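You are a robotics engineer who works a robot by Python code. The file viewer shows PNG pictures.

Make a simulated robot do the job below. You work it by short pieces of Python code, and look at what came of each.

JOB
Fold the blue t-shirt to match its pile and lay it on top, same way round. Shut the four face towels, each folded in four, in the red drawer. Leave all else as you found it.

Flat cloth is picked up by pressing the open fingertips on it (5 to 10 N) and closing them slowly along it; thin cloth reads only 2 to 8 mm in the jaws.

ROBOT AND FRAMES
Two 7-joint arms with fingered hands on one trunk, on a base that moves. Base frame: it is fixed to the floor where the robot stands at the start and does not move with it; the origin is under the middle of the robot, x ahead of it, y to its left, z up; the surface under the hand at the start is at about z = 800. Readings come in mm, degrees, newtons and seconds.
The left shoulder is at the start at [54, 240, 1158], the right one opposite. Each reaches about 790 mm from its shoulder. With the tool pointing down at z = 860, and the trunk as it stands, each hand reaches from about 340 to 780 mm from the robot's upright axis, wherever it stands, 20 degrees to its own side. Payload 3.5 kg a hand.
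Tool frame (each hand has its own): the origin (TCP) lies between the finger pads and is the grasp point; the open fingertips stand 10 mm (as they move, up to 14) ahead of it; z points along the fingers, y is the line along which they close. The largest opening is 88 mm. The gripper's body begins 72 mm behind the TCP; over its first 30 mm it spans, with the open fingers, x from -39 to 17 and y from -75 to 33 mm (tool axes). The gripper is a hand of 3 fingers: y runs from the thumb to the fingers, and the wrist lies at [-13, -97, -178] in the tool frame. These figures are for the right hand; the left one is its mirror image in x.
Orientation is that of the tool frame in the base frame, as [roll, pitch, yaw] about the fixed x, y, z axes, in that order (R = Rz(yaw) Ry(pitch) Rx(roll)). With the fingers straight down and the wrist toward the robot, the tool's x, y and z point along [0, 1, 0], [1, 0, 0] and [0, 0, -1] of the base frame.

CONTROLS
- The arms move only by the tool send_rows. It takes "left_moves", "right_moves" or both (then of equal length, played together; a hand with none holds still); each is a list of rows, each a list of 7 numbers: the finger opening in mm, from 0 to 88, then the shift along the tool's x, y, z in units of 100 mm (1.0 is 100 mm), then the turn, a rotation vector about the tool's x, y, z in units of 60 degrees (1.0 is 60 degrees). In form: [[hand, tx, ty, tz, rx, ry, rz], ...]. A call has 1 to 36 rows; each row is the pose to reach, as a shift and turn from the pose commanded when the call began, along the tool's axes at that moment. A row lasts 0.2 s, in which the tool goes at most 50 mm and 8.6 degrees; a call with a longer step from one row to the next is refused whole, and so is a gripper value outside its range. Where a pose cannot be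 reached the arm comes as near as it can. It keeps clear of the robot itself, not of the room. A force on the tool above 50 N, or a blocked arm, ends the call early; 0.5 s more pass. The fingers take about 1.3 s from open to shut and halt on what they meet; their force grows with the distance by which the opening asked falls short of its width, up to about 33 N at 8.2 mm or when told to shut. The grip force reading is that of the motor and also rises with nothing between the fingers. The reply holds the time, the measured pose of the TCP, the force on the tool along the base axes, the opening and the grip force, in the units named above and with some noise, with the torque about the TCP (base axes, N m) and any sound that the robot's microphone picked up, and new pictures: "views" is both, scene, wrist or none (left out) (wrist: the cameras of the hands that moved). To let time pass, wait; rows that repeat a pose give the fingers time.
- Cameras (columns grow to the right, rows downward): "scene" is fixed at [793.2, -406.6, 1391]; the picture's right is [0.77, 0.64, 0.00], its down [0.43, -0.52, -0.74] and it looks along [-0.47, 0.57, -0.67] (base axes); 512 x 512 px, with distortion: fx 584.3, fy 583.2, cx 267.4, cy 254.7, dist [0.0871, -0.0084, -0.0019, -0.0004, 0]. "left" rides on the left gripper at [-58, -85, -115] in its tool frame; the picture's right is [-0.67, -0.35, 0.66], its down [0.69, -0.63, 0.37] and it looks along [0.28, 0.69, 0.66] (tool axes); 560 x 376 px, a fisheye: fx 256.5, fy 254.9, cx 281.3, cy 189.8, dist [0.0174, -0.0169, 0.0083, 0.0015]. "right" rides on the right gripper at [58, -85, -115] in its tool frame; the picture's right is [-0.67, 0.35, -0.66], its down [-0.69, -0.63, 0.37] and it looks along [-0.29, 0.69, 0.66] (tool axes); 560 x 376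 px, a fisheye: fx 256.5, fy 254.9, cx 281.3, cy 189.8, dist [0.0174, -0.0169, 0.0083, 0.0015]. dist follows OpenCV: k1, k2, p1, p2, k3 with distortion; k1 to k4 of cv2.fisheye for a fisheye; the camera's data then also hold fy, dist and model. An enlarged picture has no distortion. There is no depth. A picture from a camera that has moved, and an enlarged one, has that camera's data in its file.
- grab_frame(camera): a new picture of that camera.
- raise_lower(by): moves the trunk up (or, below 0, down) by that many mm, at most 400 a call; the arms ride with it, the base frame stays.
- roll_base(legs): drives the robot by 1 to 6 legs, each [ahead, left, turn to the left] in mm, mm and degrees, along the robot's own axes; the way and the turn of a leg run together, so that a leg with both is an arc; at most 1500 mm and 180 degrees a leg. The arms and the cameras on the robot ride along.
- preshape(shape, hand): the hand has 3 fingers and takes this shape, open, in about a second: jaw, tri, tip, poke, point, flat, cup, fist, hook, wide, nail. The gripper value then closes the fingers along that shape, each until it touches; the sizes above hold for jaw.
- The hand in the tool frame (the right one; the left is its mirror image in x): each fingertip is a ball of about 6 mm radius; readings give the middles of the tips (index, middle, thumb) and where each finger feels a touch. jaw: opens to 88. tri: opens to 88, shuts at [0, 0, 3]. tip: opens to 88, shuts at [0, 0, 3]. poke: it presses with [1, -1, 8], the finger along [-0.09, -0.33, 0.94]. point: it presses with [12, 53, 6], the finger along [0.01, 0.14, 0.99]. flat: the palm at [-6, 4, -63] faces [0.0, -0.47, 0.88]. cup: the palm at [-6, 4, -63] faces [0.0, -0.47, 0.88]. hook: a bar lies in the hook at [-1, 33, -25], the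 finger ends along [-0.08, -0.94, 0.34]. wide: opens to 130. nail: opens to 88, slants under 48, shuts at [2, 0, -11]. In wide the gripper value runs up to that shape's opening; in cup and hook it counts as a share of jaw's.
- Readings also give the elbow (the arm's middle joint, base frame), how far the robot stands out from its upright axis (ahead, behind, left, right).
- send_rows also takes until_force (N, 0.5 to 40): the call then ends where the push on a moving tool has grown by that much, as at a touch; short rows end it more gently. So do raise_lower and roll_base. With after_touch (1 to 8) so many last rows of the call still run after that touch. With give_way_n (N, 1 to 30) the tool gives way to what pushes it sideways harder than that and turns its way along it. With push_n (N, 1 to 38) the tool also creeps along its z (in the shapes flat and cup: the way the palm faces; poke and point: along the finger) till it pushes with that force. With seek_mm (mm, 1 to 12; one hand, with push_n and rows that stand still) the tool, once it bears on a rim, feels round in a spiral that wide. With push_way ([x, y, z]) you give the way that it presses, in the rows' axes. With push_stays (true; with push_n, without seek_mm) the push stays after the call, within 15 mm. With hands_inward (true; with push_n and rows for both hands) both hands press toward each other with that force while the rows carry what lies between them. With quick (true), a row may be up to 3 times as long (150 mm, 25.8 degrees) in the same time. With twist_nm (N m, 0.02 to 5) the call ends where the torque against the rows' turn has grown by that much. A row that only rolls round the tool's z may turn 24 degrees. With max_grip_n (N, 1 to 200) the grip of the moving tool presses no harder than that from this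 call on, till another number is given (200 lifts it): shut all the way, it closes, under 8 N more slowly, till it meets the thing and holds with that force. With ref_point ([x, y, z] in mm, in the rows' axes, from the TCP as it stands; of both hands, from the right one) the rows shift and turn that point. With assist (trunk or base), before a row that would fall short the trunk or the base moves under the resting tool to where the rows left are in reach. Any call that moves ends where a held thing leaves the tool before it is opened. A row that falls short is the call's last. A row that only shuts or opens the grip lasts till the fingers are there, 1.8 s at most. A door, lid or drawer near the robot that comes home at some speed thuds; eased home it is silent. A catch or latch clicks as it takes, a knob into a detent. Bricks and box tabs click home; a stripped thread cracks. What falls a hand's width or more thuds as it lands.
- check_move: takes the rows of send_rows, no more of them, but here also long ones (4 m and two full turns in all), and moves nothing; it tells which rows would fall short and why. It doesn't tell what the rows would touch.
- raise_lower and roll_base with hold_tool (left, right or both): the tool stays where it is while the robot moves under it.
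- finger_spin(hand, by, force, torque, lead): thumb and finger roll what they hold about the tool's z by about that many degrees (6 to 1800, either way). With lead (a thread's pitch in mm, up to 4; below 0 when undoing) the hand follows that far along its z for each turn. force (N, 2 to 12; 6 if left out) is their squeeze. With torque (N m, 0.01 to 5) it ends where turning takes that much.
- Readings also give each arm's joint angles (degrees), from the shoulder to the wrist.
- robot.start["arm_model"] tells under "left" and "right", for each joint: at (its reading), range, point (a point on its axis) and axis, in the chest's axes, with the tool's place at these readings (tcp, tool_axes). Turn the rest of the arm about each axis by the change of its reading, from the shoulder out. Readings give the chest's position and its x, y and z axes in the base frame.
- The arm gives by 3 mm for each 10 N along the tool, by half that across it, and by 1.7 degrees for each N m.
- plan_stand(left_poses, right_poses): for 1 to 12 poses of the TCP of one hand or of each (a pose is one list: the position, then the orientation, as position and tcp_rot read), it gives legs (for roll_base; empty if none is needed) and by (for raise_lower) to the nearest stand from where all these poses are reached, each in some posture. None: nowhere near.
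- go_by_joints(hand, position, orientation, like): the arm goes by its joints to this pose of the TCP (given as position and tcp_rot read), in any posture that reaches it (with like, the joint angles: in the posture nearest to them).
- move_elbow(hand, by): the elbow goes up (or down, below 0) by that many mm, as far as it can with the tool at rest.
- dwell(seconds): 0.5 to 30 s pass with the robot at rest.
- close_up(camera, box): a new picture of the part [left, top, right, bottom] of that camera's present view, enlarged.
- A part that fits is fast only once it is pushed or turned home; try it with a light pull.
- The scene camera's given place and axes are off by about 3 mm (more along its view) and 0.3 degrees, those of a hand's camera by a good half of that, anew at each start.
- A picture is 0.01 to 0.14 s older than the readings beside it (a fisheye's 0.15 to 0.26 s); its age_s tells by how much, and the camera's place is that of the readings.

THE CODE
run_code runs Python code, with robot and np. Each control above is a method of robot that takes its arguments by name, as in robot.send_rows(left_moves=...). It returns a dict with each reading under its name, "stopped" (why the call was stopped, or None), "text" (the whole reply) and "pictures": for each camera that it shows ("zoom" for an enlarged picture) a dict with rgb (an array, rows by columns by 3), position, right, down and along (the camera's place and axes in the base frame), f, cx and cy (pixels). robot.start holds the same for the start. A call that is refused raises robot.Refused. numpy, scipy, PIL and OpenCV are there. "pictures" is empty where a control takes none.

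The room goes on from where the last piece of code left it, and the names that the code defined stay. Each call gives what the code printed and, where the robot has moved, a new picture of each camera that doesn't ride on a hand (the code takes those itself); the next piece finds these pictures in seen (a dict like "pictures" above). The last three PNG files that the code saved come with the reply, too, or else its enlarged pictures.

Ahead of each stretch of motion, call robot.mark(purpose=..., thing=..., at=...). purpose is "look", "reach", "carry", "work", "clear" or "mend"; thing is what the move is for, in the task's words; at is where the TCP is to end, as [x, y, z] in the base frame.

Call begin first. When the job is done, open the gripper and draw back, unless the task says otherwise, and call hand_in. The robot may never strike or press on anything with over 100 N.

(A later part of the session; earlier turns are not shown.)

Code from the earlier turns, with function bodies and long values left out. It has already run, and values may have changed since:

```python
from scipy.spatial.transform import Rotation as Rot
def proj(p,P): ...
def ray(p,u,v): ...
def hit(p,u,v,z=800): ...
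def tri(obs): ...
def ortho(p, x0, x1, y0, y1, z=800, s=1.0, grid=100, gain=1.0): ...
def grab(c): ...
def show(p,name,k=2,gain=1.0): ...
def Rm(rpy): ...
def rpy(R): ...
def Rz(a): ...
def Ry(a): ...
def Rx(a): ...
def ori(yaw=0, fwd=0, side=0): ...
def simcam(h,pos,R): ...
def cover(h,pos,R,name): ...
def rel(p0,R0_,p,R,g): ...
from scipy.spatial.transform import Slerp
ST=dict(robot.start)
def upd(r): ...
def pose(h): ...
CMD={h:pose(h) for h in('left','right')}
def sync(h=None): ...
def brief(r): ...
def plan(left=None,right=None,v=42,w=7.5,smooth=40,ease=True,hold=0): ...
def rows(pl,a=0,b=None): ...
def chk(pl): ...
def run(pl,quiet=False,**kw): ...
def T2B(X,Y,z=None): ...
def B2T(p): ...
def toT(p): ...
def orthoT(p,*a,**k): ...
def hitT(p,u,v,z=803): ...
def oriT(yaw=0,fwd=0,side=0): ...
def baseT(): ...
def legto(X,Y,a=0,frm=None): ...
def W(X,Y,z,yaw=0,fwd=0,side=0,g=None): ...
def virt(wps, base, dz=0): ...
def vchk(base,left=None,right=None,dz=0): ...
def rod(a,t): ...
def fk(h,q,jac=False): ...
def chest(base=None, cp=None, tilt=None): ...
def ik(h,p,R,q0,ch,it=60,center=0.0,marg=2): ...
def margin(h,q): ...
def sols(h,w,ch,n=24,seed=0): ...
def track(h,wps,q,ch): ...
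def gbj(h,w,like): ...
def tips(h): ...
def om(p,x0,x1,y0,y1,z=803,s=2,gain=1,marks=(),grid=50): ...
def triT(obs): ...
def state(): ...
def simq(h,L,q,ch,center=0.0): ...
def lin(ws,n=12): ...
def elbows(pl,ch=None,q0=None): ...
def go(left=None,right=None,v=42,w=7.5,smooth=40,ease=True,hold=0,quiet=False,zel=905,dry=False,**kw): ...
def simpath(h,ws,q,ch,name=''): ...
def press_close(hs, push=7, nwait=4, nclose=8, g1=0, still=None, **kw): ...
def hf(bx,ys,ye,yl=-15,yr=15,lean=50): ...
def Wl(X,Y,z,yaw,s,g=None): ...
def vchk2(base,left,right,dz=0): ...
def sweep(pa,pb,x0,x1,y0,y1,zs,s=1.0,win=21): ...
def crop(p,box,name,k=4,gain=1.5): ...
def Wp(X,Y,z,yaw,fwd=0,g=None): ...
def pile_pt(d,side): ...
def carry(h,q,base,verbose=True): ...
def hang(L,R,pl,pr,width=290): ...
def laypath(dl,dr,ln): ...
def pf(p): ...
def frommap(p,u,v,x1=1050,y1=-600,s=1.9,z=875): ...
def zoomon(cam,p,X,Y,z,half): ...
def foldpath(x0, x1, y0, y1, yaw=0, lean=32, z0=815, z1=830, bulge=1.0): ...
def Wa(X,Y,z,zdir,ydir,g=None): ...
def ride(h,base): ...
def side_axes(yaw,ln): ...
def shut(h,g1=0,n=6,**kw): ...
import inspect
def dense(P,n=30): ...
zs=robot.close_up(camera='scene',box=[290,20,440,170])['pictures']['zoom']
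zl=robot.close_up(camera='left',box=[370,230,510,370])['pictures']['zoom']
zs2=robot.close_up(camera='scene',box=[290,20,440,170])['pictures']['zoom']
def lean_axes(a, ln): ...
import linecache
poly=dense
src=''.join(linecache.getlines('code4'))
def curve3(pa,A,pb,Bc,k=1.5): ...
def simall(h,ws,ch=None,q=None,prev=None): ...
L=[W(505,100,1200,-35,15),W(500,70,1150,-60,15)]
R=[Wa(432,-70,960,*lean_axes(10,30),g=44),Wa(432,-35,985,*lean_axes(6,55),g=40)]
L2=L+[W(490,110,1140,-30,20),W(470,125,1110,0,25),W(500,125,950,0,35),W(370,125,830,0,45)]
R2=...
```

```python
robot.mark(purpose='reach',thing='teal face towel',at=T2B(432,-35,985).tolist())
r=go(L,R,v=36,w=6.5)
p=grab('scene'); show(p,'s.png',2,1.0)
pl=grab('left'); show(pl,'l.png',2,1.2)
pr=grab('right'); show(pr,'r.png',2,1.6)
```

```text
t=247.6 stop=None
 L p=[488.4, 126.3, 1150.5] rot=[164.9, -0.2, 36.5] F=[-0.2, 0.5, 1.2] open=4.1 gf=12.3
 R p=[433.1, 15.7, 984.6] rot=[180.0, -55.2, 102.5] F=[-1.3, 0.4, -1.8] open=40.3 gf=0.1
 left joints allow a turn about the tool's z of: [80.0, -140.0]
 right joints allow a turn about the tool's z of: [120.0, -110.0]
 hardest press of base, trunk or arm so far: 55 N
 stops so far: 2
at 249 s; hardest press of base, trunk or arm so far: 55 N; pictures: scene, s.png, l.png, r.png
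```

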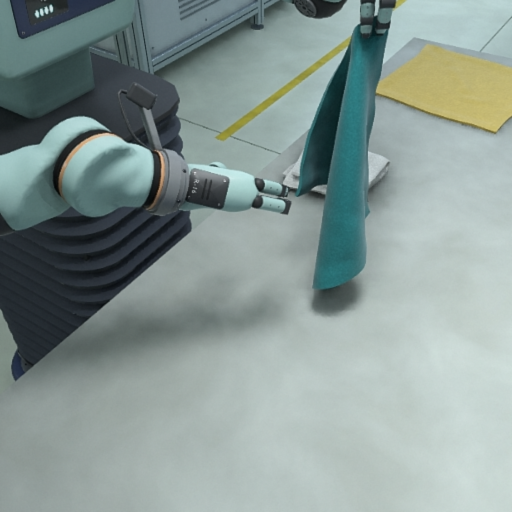

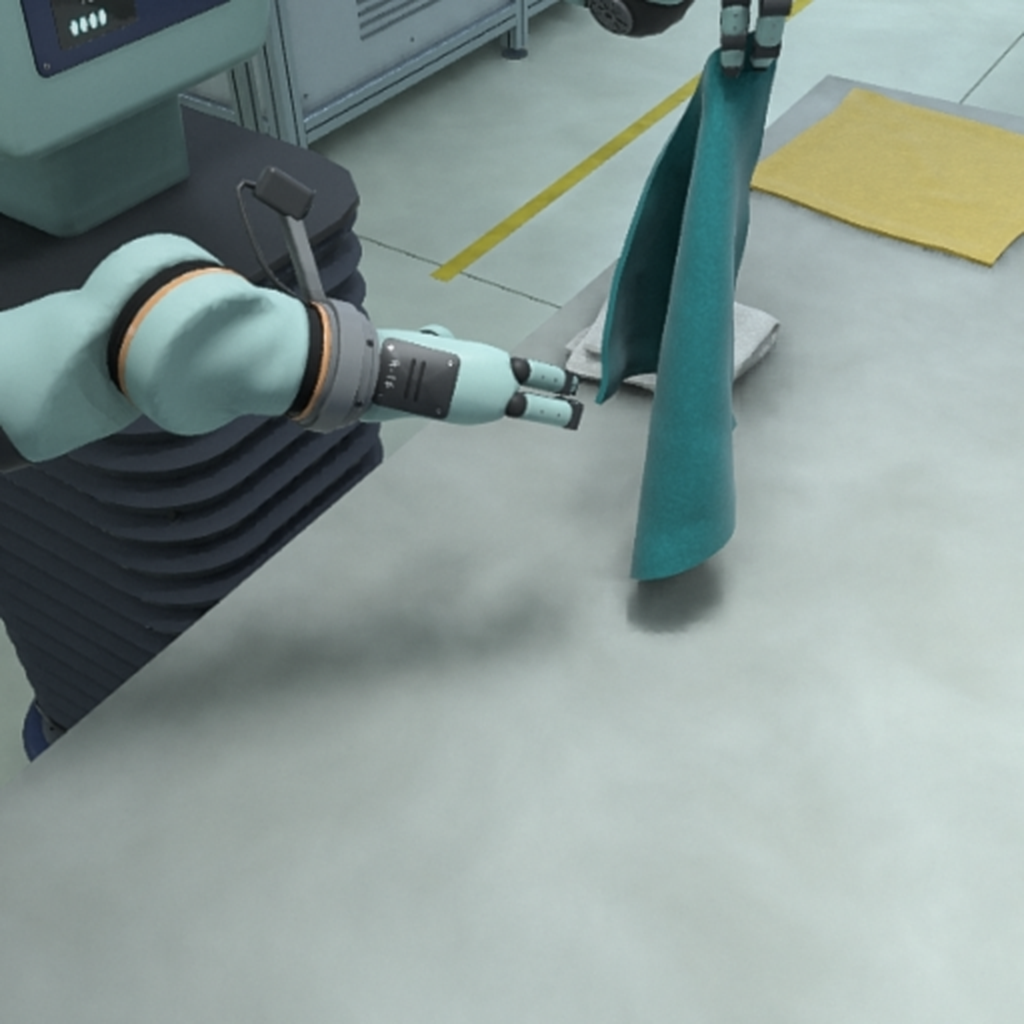

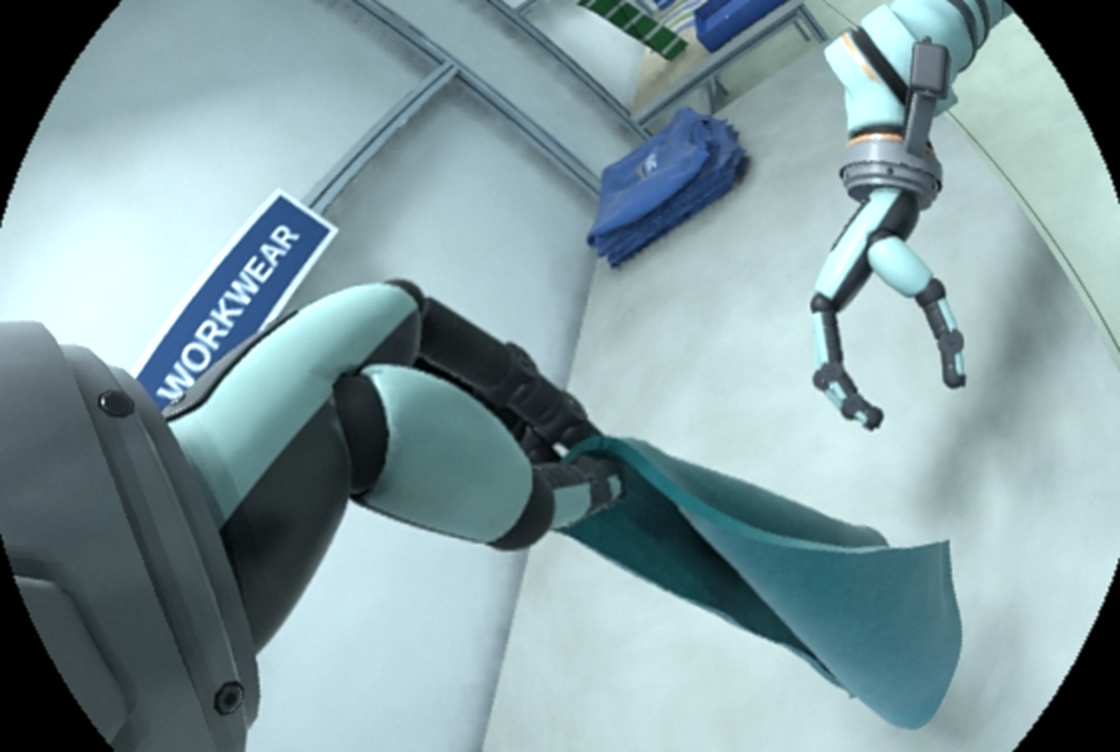

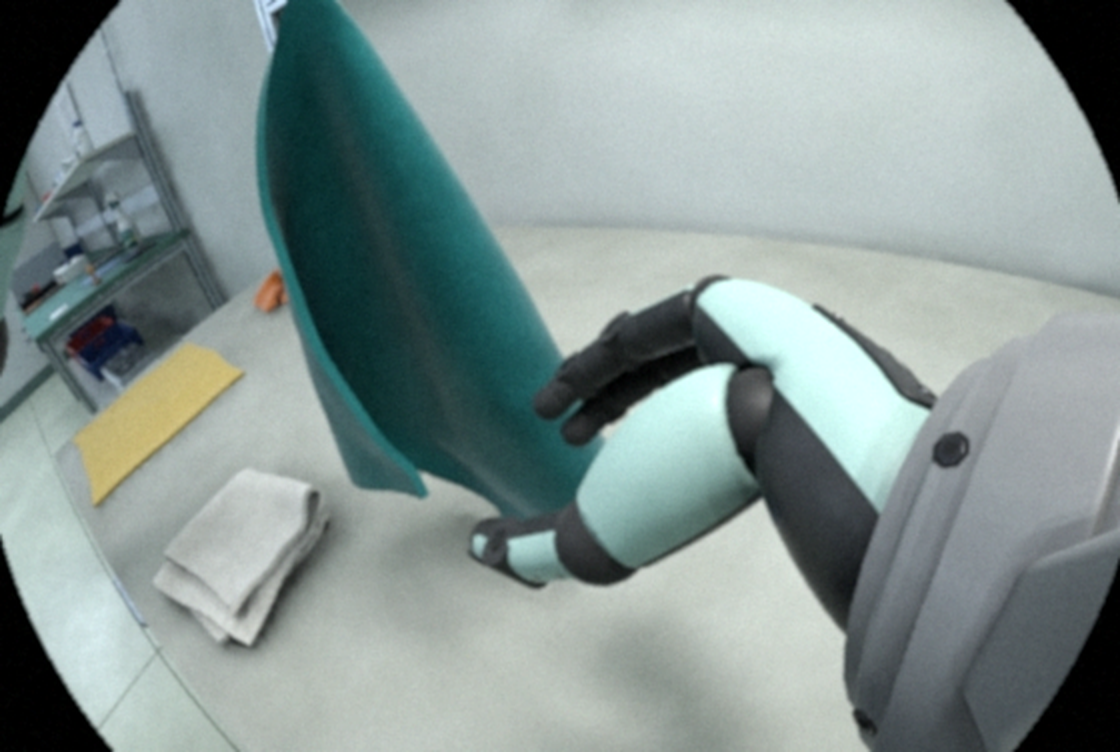

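```python
p=grab('scene'); pl=grab('left'); pr=grab('right')
zs=zoomon('scene',p,425,65,945,50); zl=zoomon('left',pl,425,75,945,70); zr=zoomon('right',pr,425,75,960,70)
show(zs,'zs.png',1.5,1.2); show(zl,'zl.png',1.5,1.3); show(zr,'zr.png',1.5,1.8)
print(triT([(p,600/2,403/2),(pl,948/2,541/2),(pr,423/2,497/2)]))
```

```text
(array([436.9,  40.3, 930.3]), [7.6, 7.5, 3.5])
at 249 s; hardest press of base, trunk or arm so far: 55 N; pictures: zs.png, zl.png, zr.png
```

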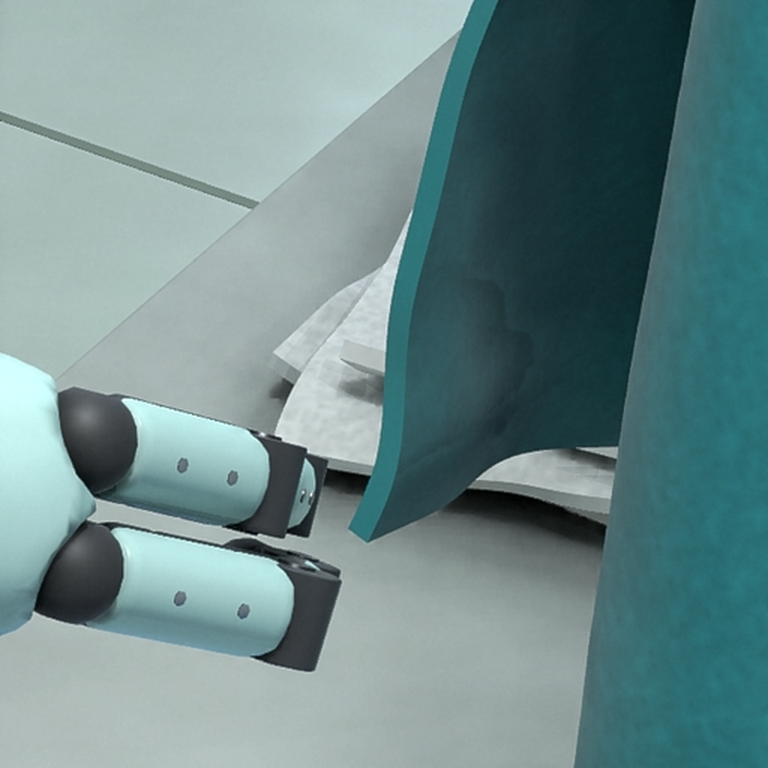

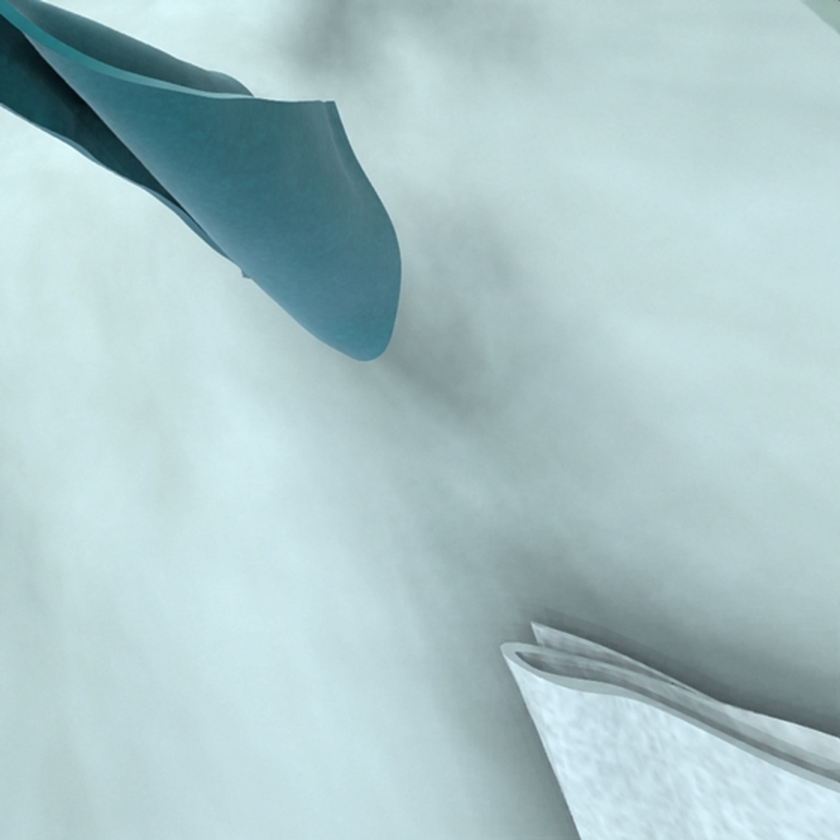

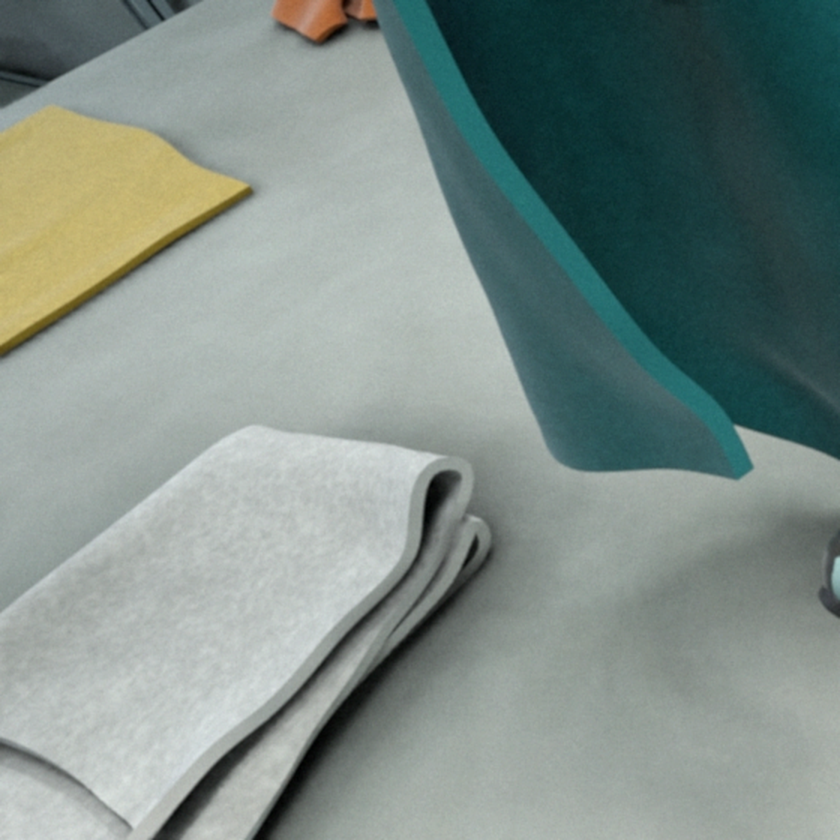

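```python
k=1.5
a,b,c=(zs,360/k,535/k),(zl,335/k,102/k),(zr,745/k,474/k)
print(triT([a,b,c]),triT([a,b]),triT([a,c]),triT([b,c]))
e1=curve3(zr,[(725,432),(695,398),(640,350),(560,252),(490,155),(420,25)],zs,[(360,535),(390,465),(396,350),(410,270),(440,130),(480,5)])
e2=curve3(zr,[(690,470),(620,470),(565,465)],zs,[(365,540),(440,505),(490,472),(520,455),(615,447)])
e2=curve3(zr,[(690,470),(620,470),(565,465)],zl,[(335,102),(345,135),(375,185),(395,230),(402,280),(395,330),(370,360)])
print(tips('right'))
```

```text
(array([434.9,  37.2, 933.5]), [1.9, 2.7, 1.6]) (array([434. ,  38.1, 933.5]), [2.1, 2.1]) (array([436.4,  37.1, 933.8]), [1.0, 1.0]) (array([434.1,  36.4, 933.4]), [1.9, 1.9])
(725, 432) (array([438.5,  39.4, 942.1]), [0.0, 0.0])
(695, 398) (array([438.8,  43.4, 950.5]), [0.0, 0.0])
(640, 350) (array([436.4,  48. , 964.8]), [0.1, 0.1])
(560, 252) (array([436.1,  54.7, 987.9]), [0.1, 0.1])
(490, 155) (array([ 437.2,   60.4, 1007.5]), [0.1, 0.1])
(420, 25) (array([ 440.7,   62.8, 1028. ]), [2.6, 2.6])
(690, 470) (array([435.9,  53.7, 927.2]), [0.1, 0.1])
(620, 470) (array([434.5,  77.6, 918.8]), [0.0, 0.0])
(565, 465) (array([433.7,  98.2, 913. ]), [0.0, 0.0])
(690, 470) (array([432.5,  47.3, 934.3]), [0.0, 0.0])
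(620, 470) (array([430.4,  68.6, 927.9]), [0.0, 0.0])
(565, 465) (array([429. ,  86.7, 923.5]), [0.0, 0.0])
[array([457. , -25.4, 987.1]), array([457.5, -33.3, 975.2]), array([404.7, -34. , 984.4])]
at 249 s; hardest press of base, trunk or arm so far: 55 N; pictures: none, as the robot has not moved
```

```python
robot.mark(purpose='reach',thing='teal face towel',at=T2B(435,58,946).tolist())
r=go(None,[Wa(435,25,960,*lean_axes(3,60)),Wa(435,58,946,*lean_axes(2,62))],v=32)
p=grab('scene'); pl=grab('left'); pr=grab('right')
zs=zoomon('scene',p,435,55,945,50); zl=zoomon('left',pl,435,55,945,60); zr=zoomon('right',pr,435,55,950,70)
show(zs,'zs.png',1.2,1.2); show(zl,'zl.png',1.2,1.3); show(zr,'zr.png',1.2,1.8)
```

```text
t=250.8 stop=None
 L p=[488.3, 126.6, 1150.6] rot=[164.9, -0.2, 36.5] F=[-1.4, 0.4, -0.7] open=4.1 gf=12.0
 R p=[424.4, 106.9, 946.7] rot=[179.8, -61.9, 98.8] F=[0.7, 0.6, 1.1] open=40.3 gf=0.1
 right joints allow a turn about the tool's z of: [120.0, -20.0]
 hardest press of base, trunk or arm so far: 55 N
 stops so far: 2
at 251 s; hardest press of base, trunk or arm so far: 55 N; pictures: scene, zs.png, zl.png, zr.png
```

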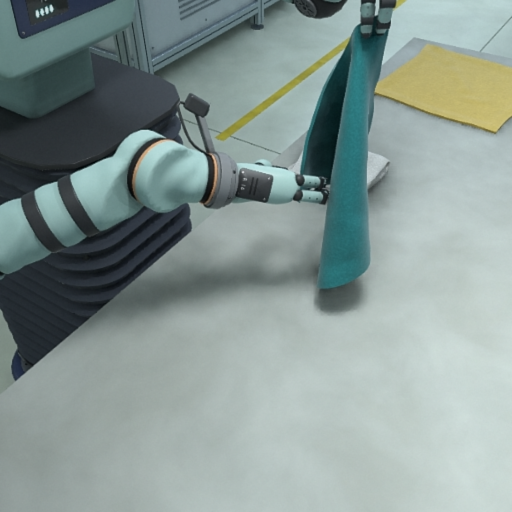

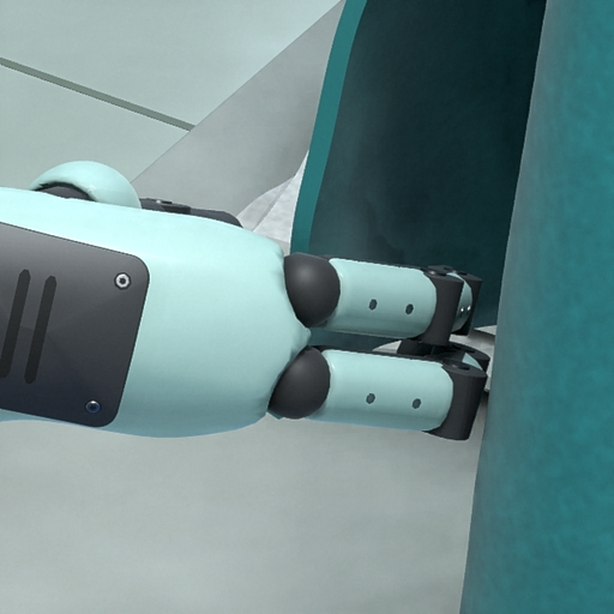

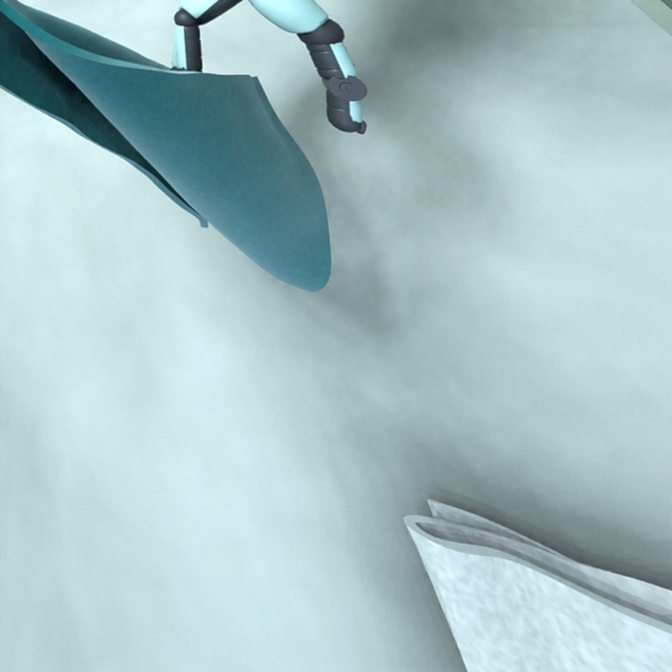

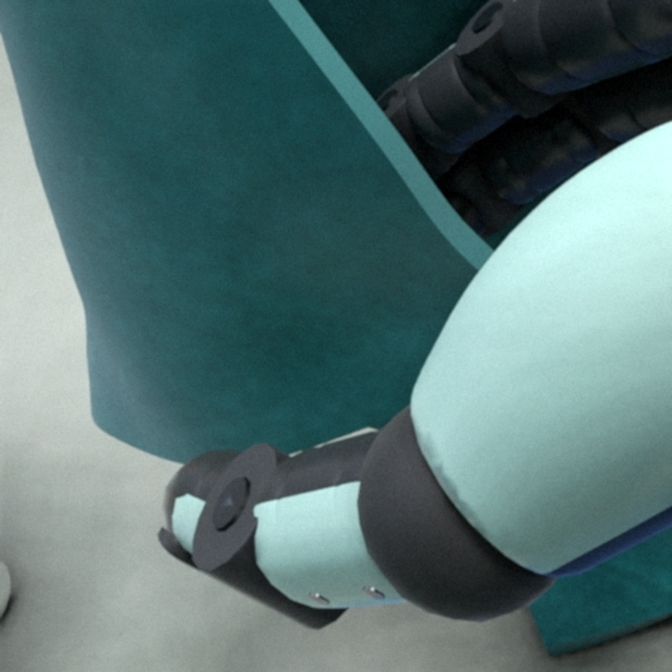

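```python
r=shut('right',2,5,max_grip_n=14)
p=grab('scene'); pl=grab('left'); pr=grab('right')
zs=zoomon('scene',p,435,55,945,50); zl=zoomon('left',pl,435,55,945,60); zr=zoomon('right',pr,435,55,950,70)
show(zs,'zs.png',1.2,1.2); show(zl,'zl.png',1.2,1.3); show(zr,'zr.png',1.2,1.8)
```

```text
t=255.9 stop=None
 L p=[488.4, 126.7, 1150.5] rot=[164.9, -0.2, 36.5] F=[-1.6, 0.9, 0.5] open=4.1 gf=12.2
 R p=[424.7, 107.1, 946.4] rot=[179.8, -61.8, 98.8] F=[-0.3, 0.3, 0.0] open=5.5 gf=14.1
 right joints allow a turn about the tool's z of: [120.0, -20.0]
 hardest press of base, trunk or arm so far: 55 N
 stops so far: 2
[[4.8, 7.5, 3.3], [-8.5, 7.5, 2.4], [0.4, -5.9, 2.5]]
at 256 s; hardest press of base, trunk or arm so far: 55 N; pictures: scene, zs.png, zl.png, zr.png
```

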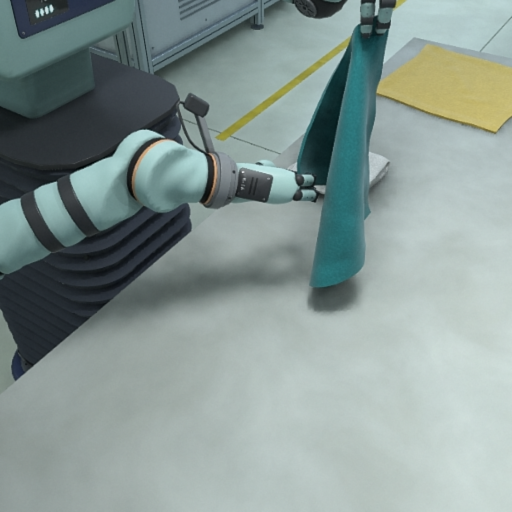

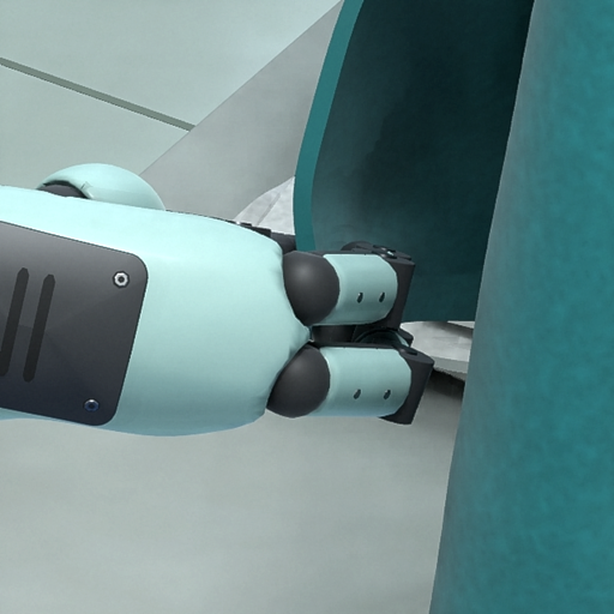

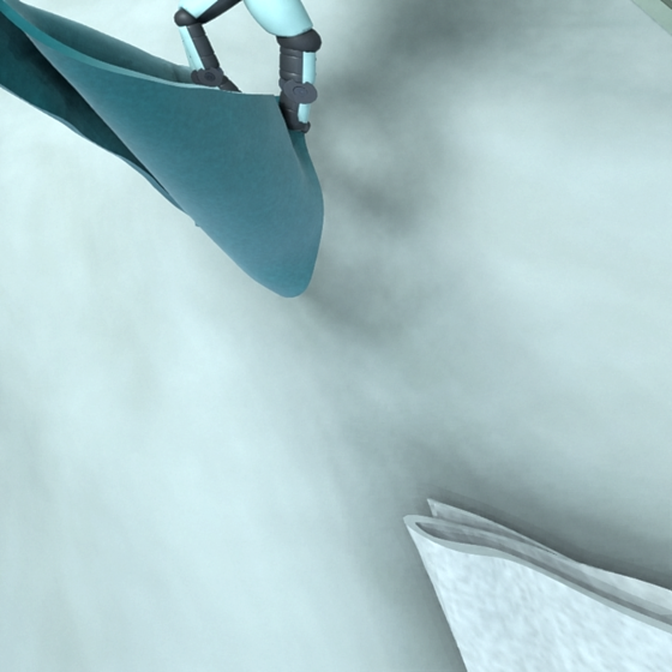

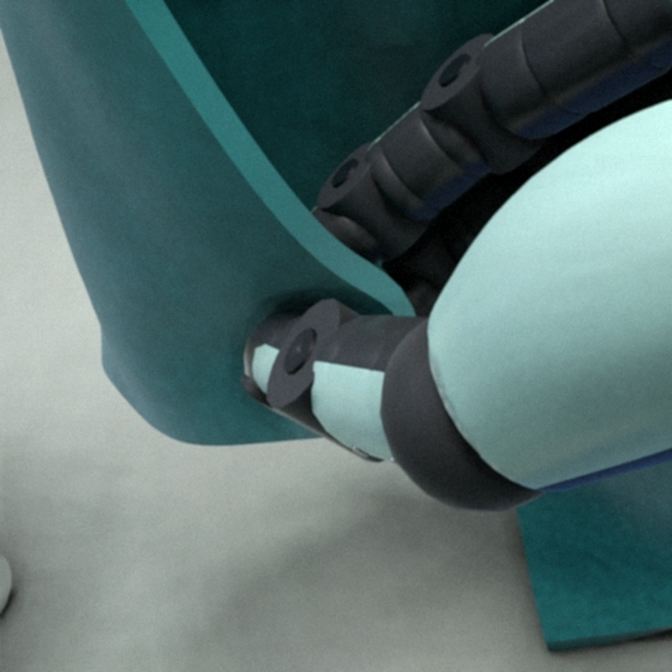

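```python
pL=B2T(CMD['left'][0]); pR=B2T(CMD['right'][0]); d0=pL-pR; print(np.linalg.norm(d0))
def spread(pL,pR,RL,RR,eL,eR,n=4,up=25):
    # from the present holds to the poses eL, eR, the distance between the hands growing evenly
    qL,qR=B2T(eL[0]),B2T(eR[0]); d0=pL-pR; d1=qL-qR; l0,l1=np.linalg.norm(d0),np.linalg.norm(d1)
    rv=Rot.align_vectors([d1/l1],[d0/l0])[0].as_rotvec(); L=[];R=[]
    sL=Slerp([0,1],Rot.from_matrix([RL,eL[1]])); sR=Slerp([0,1],Rot.from_matrix([RR,eR[1]]))
    for f in np.linspace(0,1,n+1)[1:]:
        d=Rot.from_rotvec(rv*f).apply(d0/l0)*(l0+(l1-l0)*f)
        l=pL+(qL-pL)*f+np.array([0,0,up*np.sin(np.pi*f)]); r_=l-d
        L.append((T2B(*l),sL(f).as_matrix(),None)); R.append((T2B(*r_),sR(f).as_matrix(),None))
    return L,R
L,R=spread(pL,pR,CMD['left'][1],CMD['right'][1],W(410,120,1110,-12,15),W(410,-98,1110,12,15),up=10)
for a,b in zip(L,R): print(B2T(a[0]).round(),B2T(b[0]).round())
pl_=go(L,R,dry=True)
```

```text
214.4919578911991
[ 477.   83. 1147.] [417.  -8. 962.]
[ 455.   95. 1140.] [409. -62. 999.]
[ 432.  108. 1127.] [ 408.  -94. 1051.]
[ 410.  120. 1110.] [ 410.  -98. 1110.]
every row is in reach 10 rows
  left {'zmin': 1069, 'last': array([ 288.,  393., 1087.]), 'err': 0, 'marg': 18, 'wrist': 1257, 'q': array([  71.,   31.,  -34.,  126.,   90., -142.,  115.])}
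  right {'zmin': 1162, 'last': array([ 190., -401., 1173.]), 'err': 0, 'marg': 9, 'wrist': 1030, 'q': array([ 67.,  73., -36., 135.,  87., -98.,  92.])}
at 257 s; hardest press of base, trunk or arm so far: 55 N; pictures: scene
```

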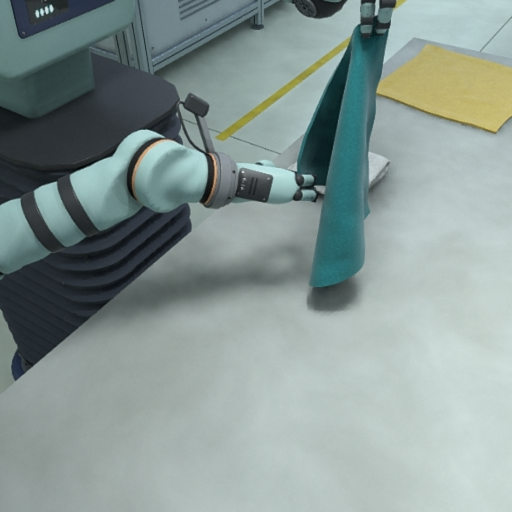

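```python
L,R=spread(pL,pR,CMD['left'][1],CMD['right'][1],W(430,108,1110,-6,15),W(430,-110,1110,6,15),up=10)
robot.mark(purpose='work',thing='teal face towel',at=T2B(430,-110,1110).tolist())
r=go(L,R,v=34,w=6.5)
p=grab('scene'); show(p,'s.png',2,1.0)
pl=grab('left'); show(pl,'l.png',2,1.2)
pr=grab('right'); show(pr,'r.png',2,1.6)
```

```text
t=259.4 stop=None
 L p=[415.2, 157.1, 1109.6] rot=[164.9, -0.1, 90.2] F=[0.0, -0.3, -1.1] open=4.1 gf=12.0
 R p=[440.1, -60.5, 1110.5] rot=[165.0, 0.1, 102.3] F=[-1.4, 2.5, -1.1] open=3.4 gf=5.6
 left joints allow a turn about the tool's z of: [150.0, -30.0]
 right joints allow a turn about the tool's z of: [50.0, -130.0]
 hardest press of base, trunk or arm so far: 55 N
 stops so far: 2
at 260 s; hardest press of base, trunk or arm so far: 55 N; pictures: scene, s.png, l.png, r.png
```

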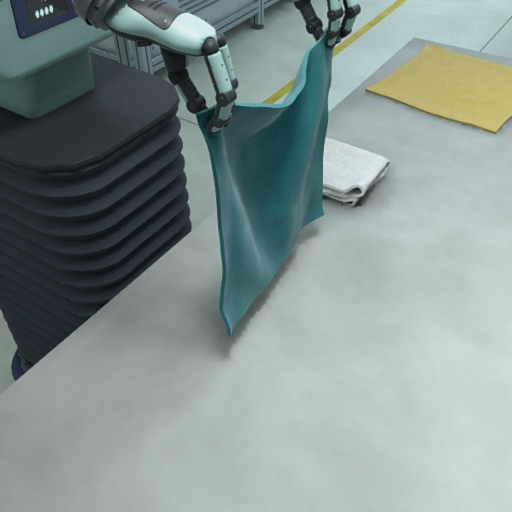

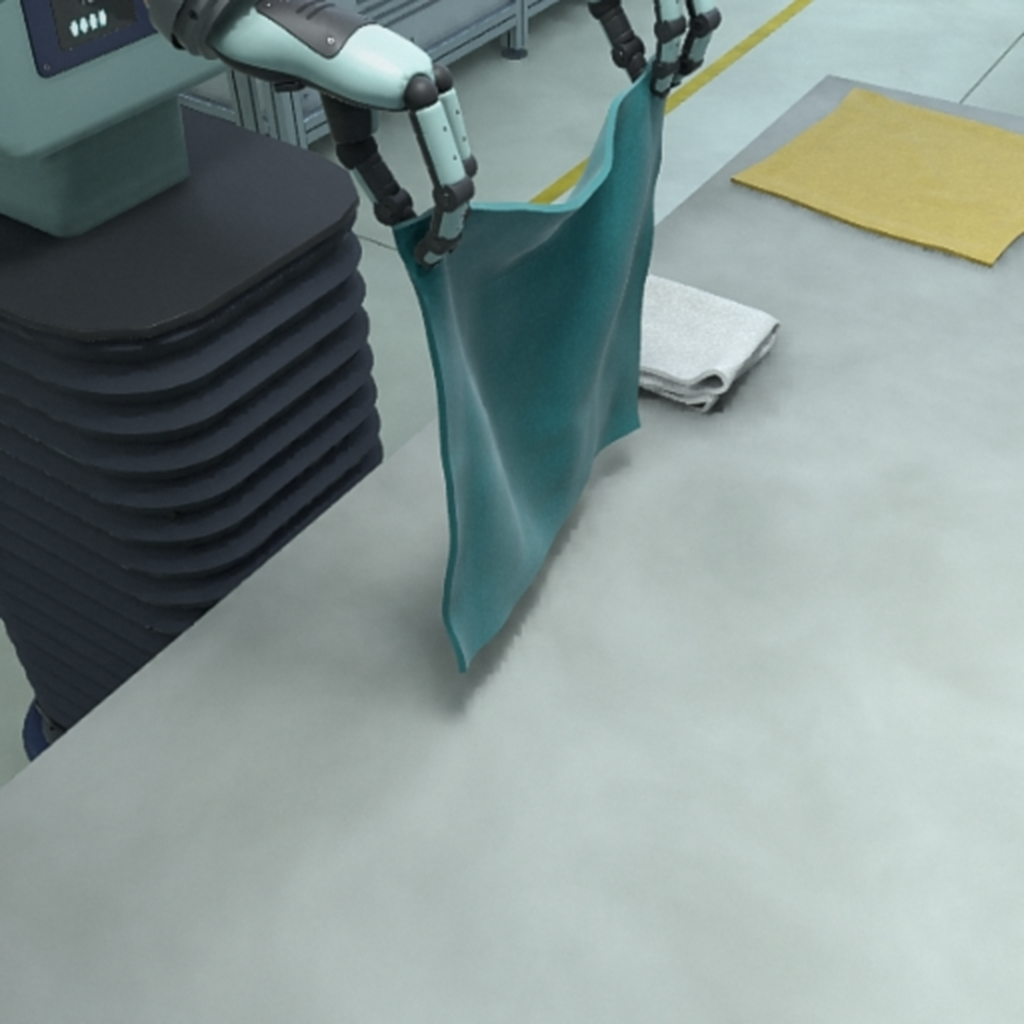

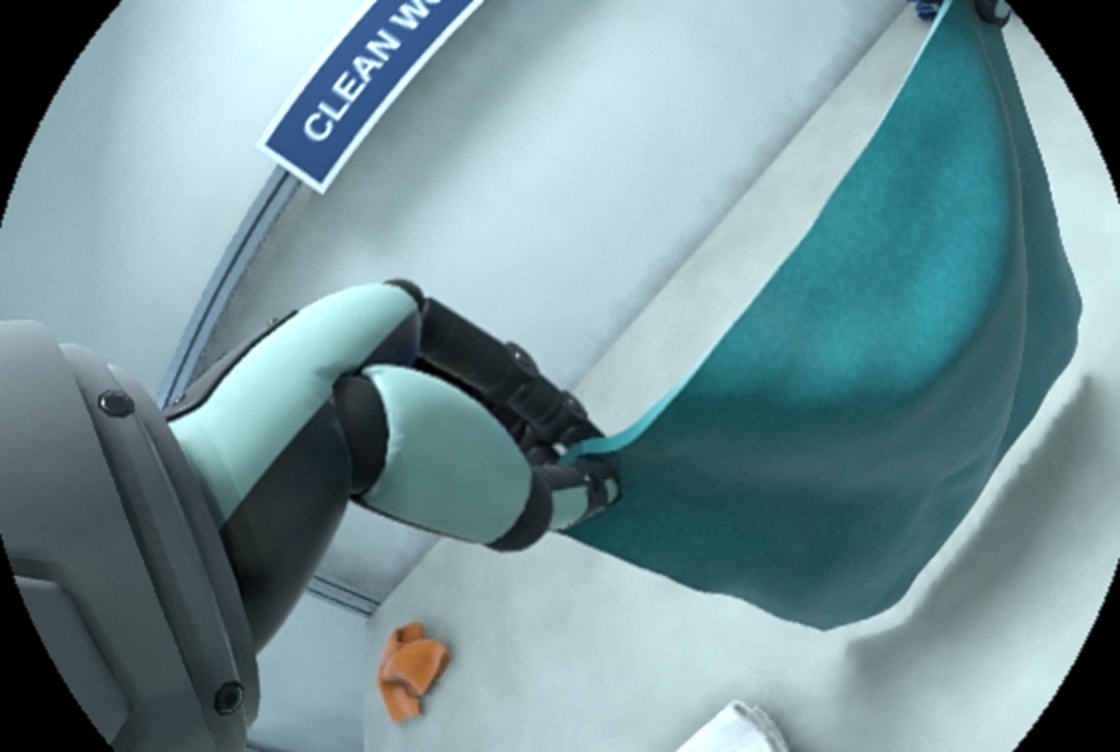

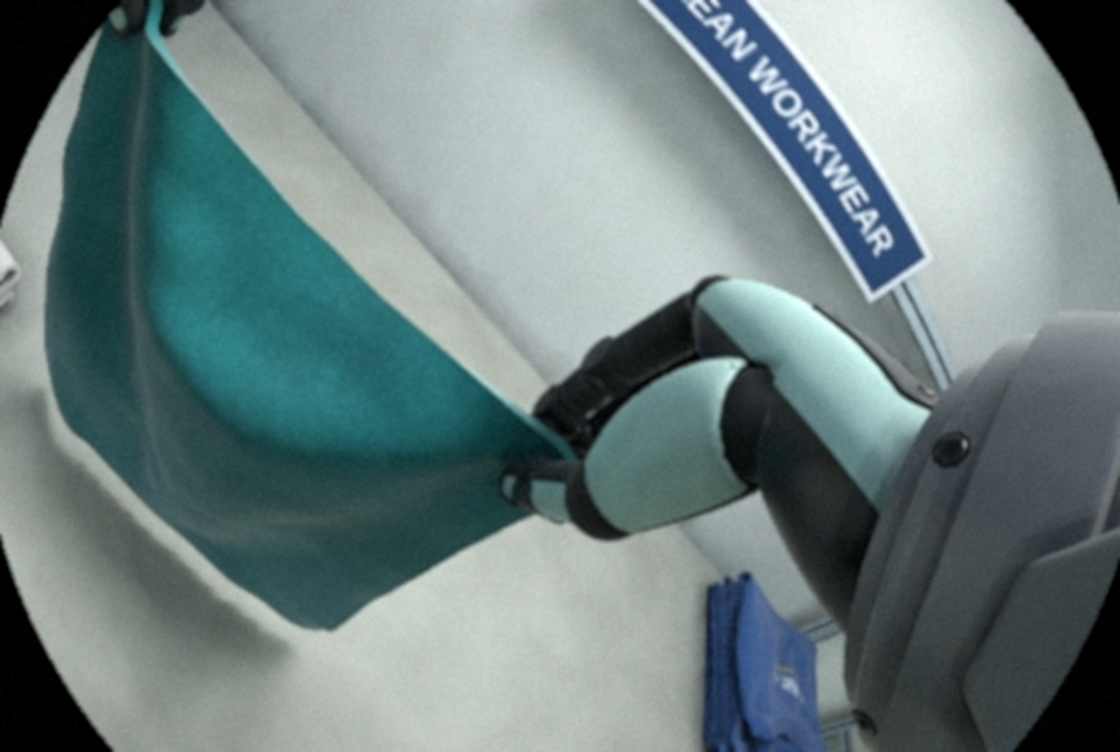

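```python
p=grab('scene'); pl=grab('left'); pr=grab('right')
print('C',triT([(p,465/2,670/2),(pr,330/2,630/2)]),'D',triT([(p,640/2,428/2),(pl,828/2,631/2)]))
e=curve3(p,[(480,206),(530,207),(570,207),(595,180),(607,150),(614,108),(632,88)],pr,[(560,440),(480,380),(400,312),(305,225),(240,140),(190,80),(155,35)],k=2)
P=np.vstack([B2T(CMD['right'][0])+[0,0,12],e,B2T(CMD['left'][0])+[0,0,12]]); print(np.linalg.norm(np.diff(P,axis=0),axis=1).sum())
zs=robot.close_up(camera='scene',box=[280,0,380,100])['pictures']['zoom']; show(zs,'zs.png',1.5,1.2)
zs2=robot.close_up(camera='scene',box=[170,70,270,170])['pictures']['zoom']; show(zs2,'zs2.png',1.5,1.2)
show(p,'s.png',2)
```

```text
C (array([ 462. , -144.9,  855.6]), [3.1, 3.1]) D (array([439. , 123.5, 853.5]), [5.8, 5.8])
(480, 206) (array([ 433.5,  -69.2, 1113.8]), [0.1, 0.1])
(530, 207) (array([ 442.7,  -38.9, 1102.5]), [0.1, 0.1])
(570, 207) (array([ 450.7,  -12.9, 1093.2]), [0.1, 0.1])
(595, 180) (array([ 447.3,   18.1, 1094.4]), [0.2, 0.2])
(607, 150) (array([ 440.9,   41. , 1100.2]), [0.1, 0.1])
(614, 108) (array([ 427.4,   70.6, 1109.5]), [0.1, 0.1])
(632, 88) (array([ 426.3,   91.6, 1111.4]), [1.7, 1.7])
235.40881716606071
at 264 s; hardest press of base, trunk or arm so far: 55 N; pictures: zs.png, zs2.png, s.png
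```

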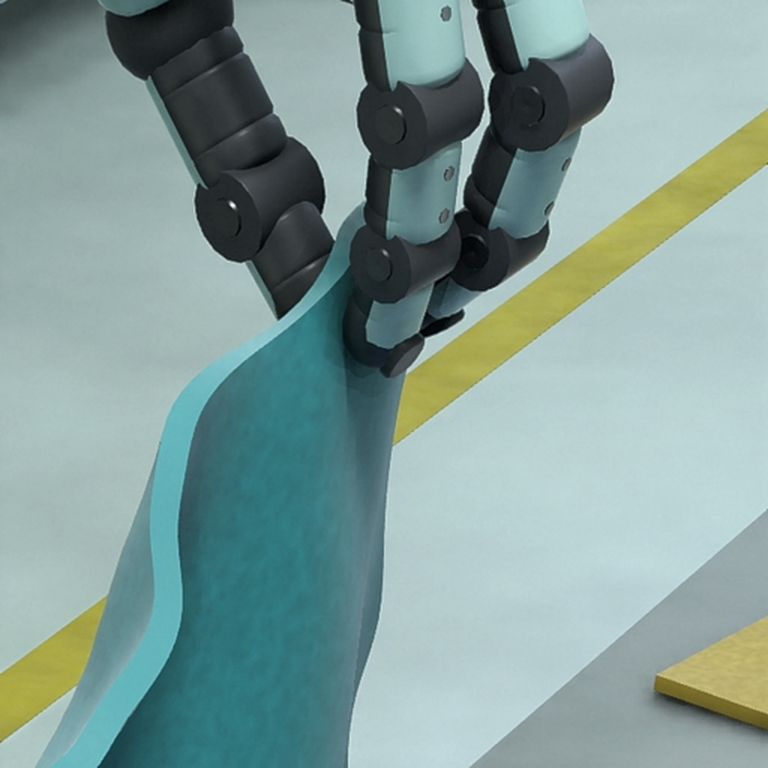

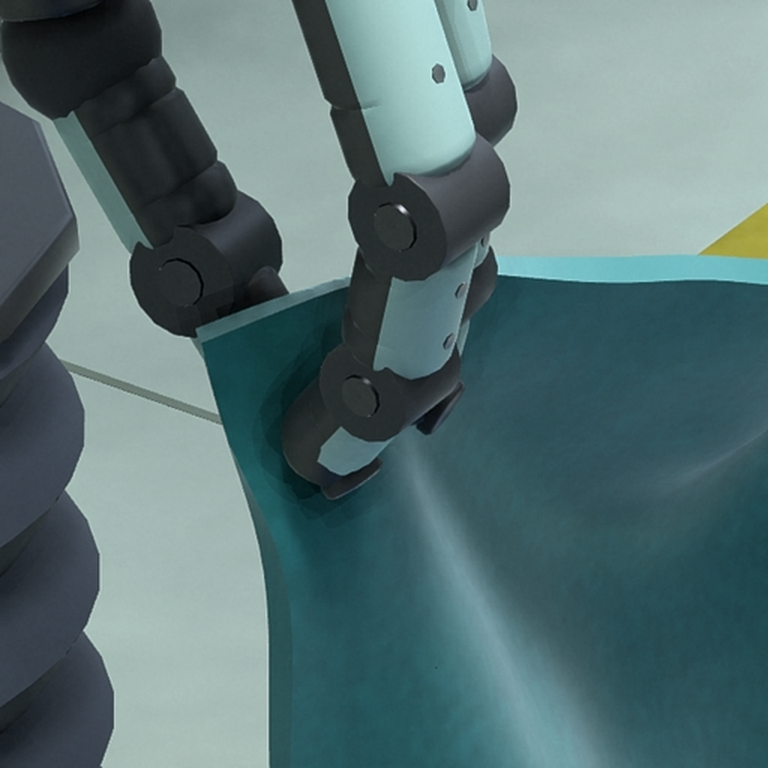

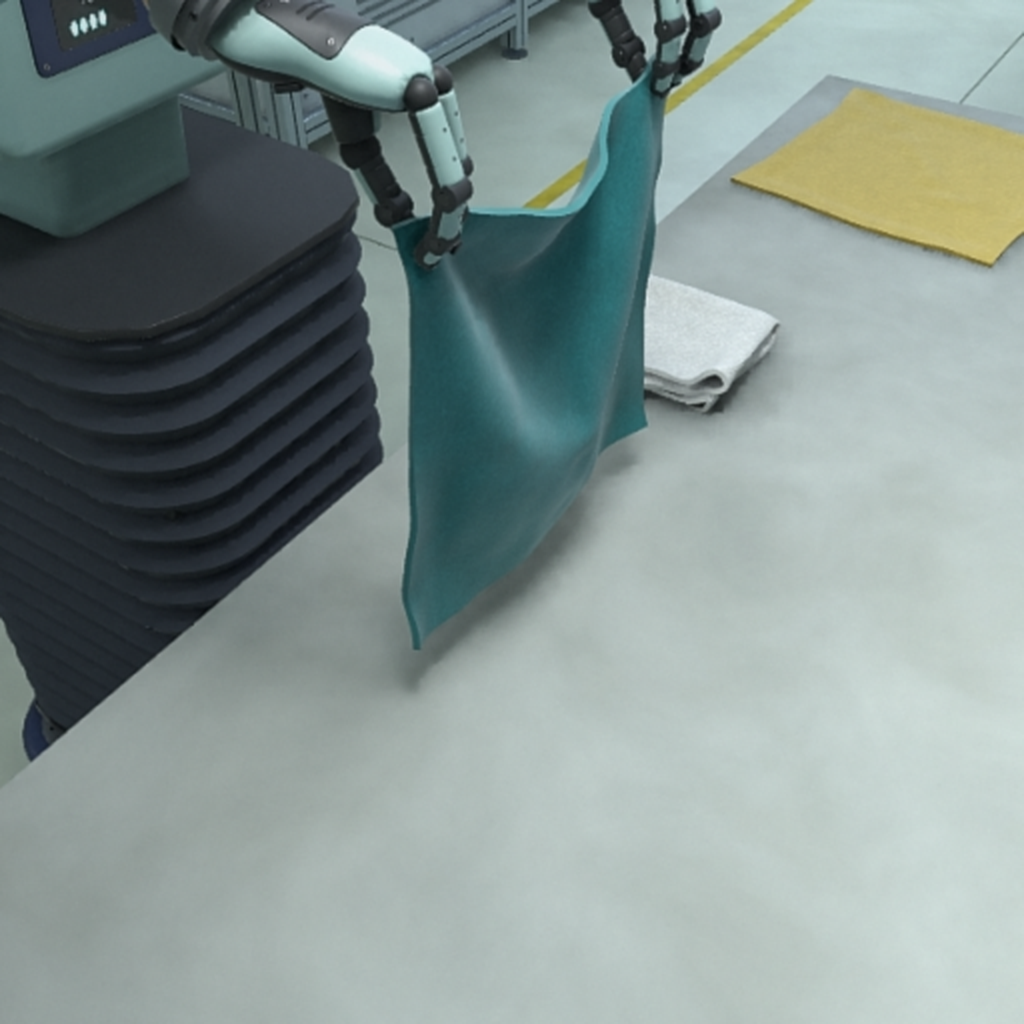

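```python
def two(pts,yl,yr,yaw=0):
    return [W(x,yl,z,-yaw,ln) for x,z,ln in pts],[W(x,yr,z,yaw,ln) for x,z,ln in pts]
L,R=two([(405,1078,15),(445,1042,15),(500,995,18),(562,932,22)],110,-118,4)
pl_=go(L,R,dry=True)
robot.mark(purpose='work',thing='teal face towel',at=T2B(562,-118,932).tolist())
r=go(L,R,v=26)
p=grab('scene'); show(p,'s.png',2,1.0)
pl=grab('left'); show(pl,'l.png',2,1.2)
pr=grab('right'); show(pr,'r.png',2,1.6)
```

```text
every row is in reach 7 rows
  left {'zmin': 1028, 'last': array([ 266.,  382., 1028.]), 'err': 0, 'marg': 17, 'wrist': 1061, 'q': array([ 62.,  27., -54.,  91.,  32., -85.,  91.])}
  right {'zmin': 1047, 'last': array([ 208., -349., 1047.]), 'err': 0, 'marg': 10, 'wrist': 1061, 'q': array([ 51.,  52., -46., 102.,  37., -68.,  79.])}
t=269.5 stop=None
 L p=[545.6, 172.4, 931.4] rot=[158.4, 0.1, 92.6] F=[0.3, 0.8, 0.4] open=4.1 gf=12.1
 R p=[571.8, -53.3, 931.5] rot=[158.2, -0.1, 100.6] F=[-1.7, 0.5, 0.0] open=0.0 gf=0.6
 left joints allow a turn about the tool's z of: [60.0, -90.0]
 right joints allow a turn about the tool's z of: [130.0, -40.0]
 hardest press of base, trunk or arm so far: 55 N
 stops so far: 2
at 270 s; hardest press of base, trunk or arm so far: 55 N; pictures: scene, s.png, l.png, r.png
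```

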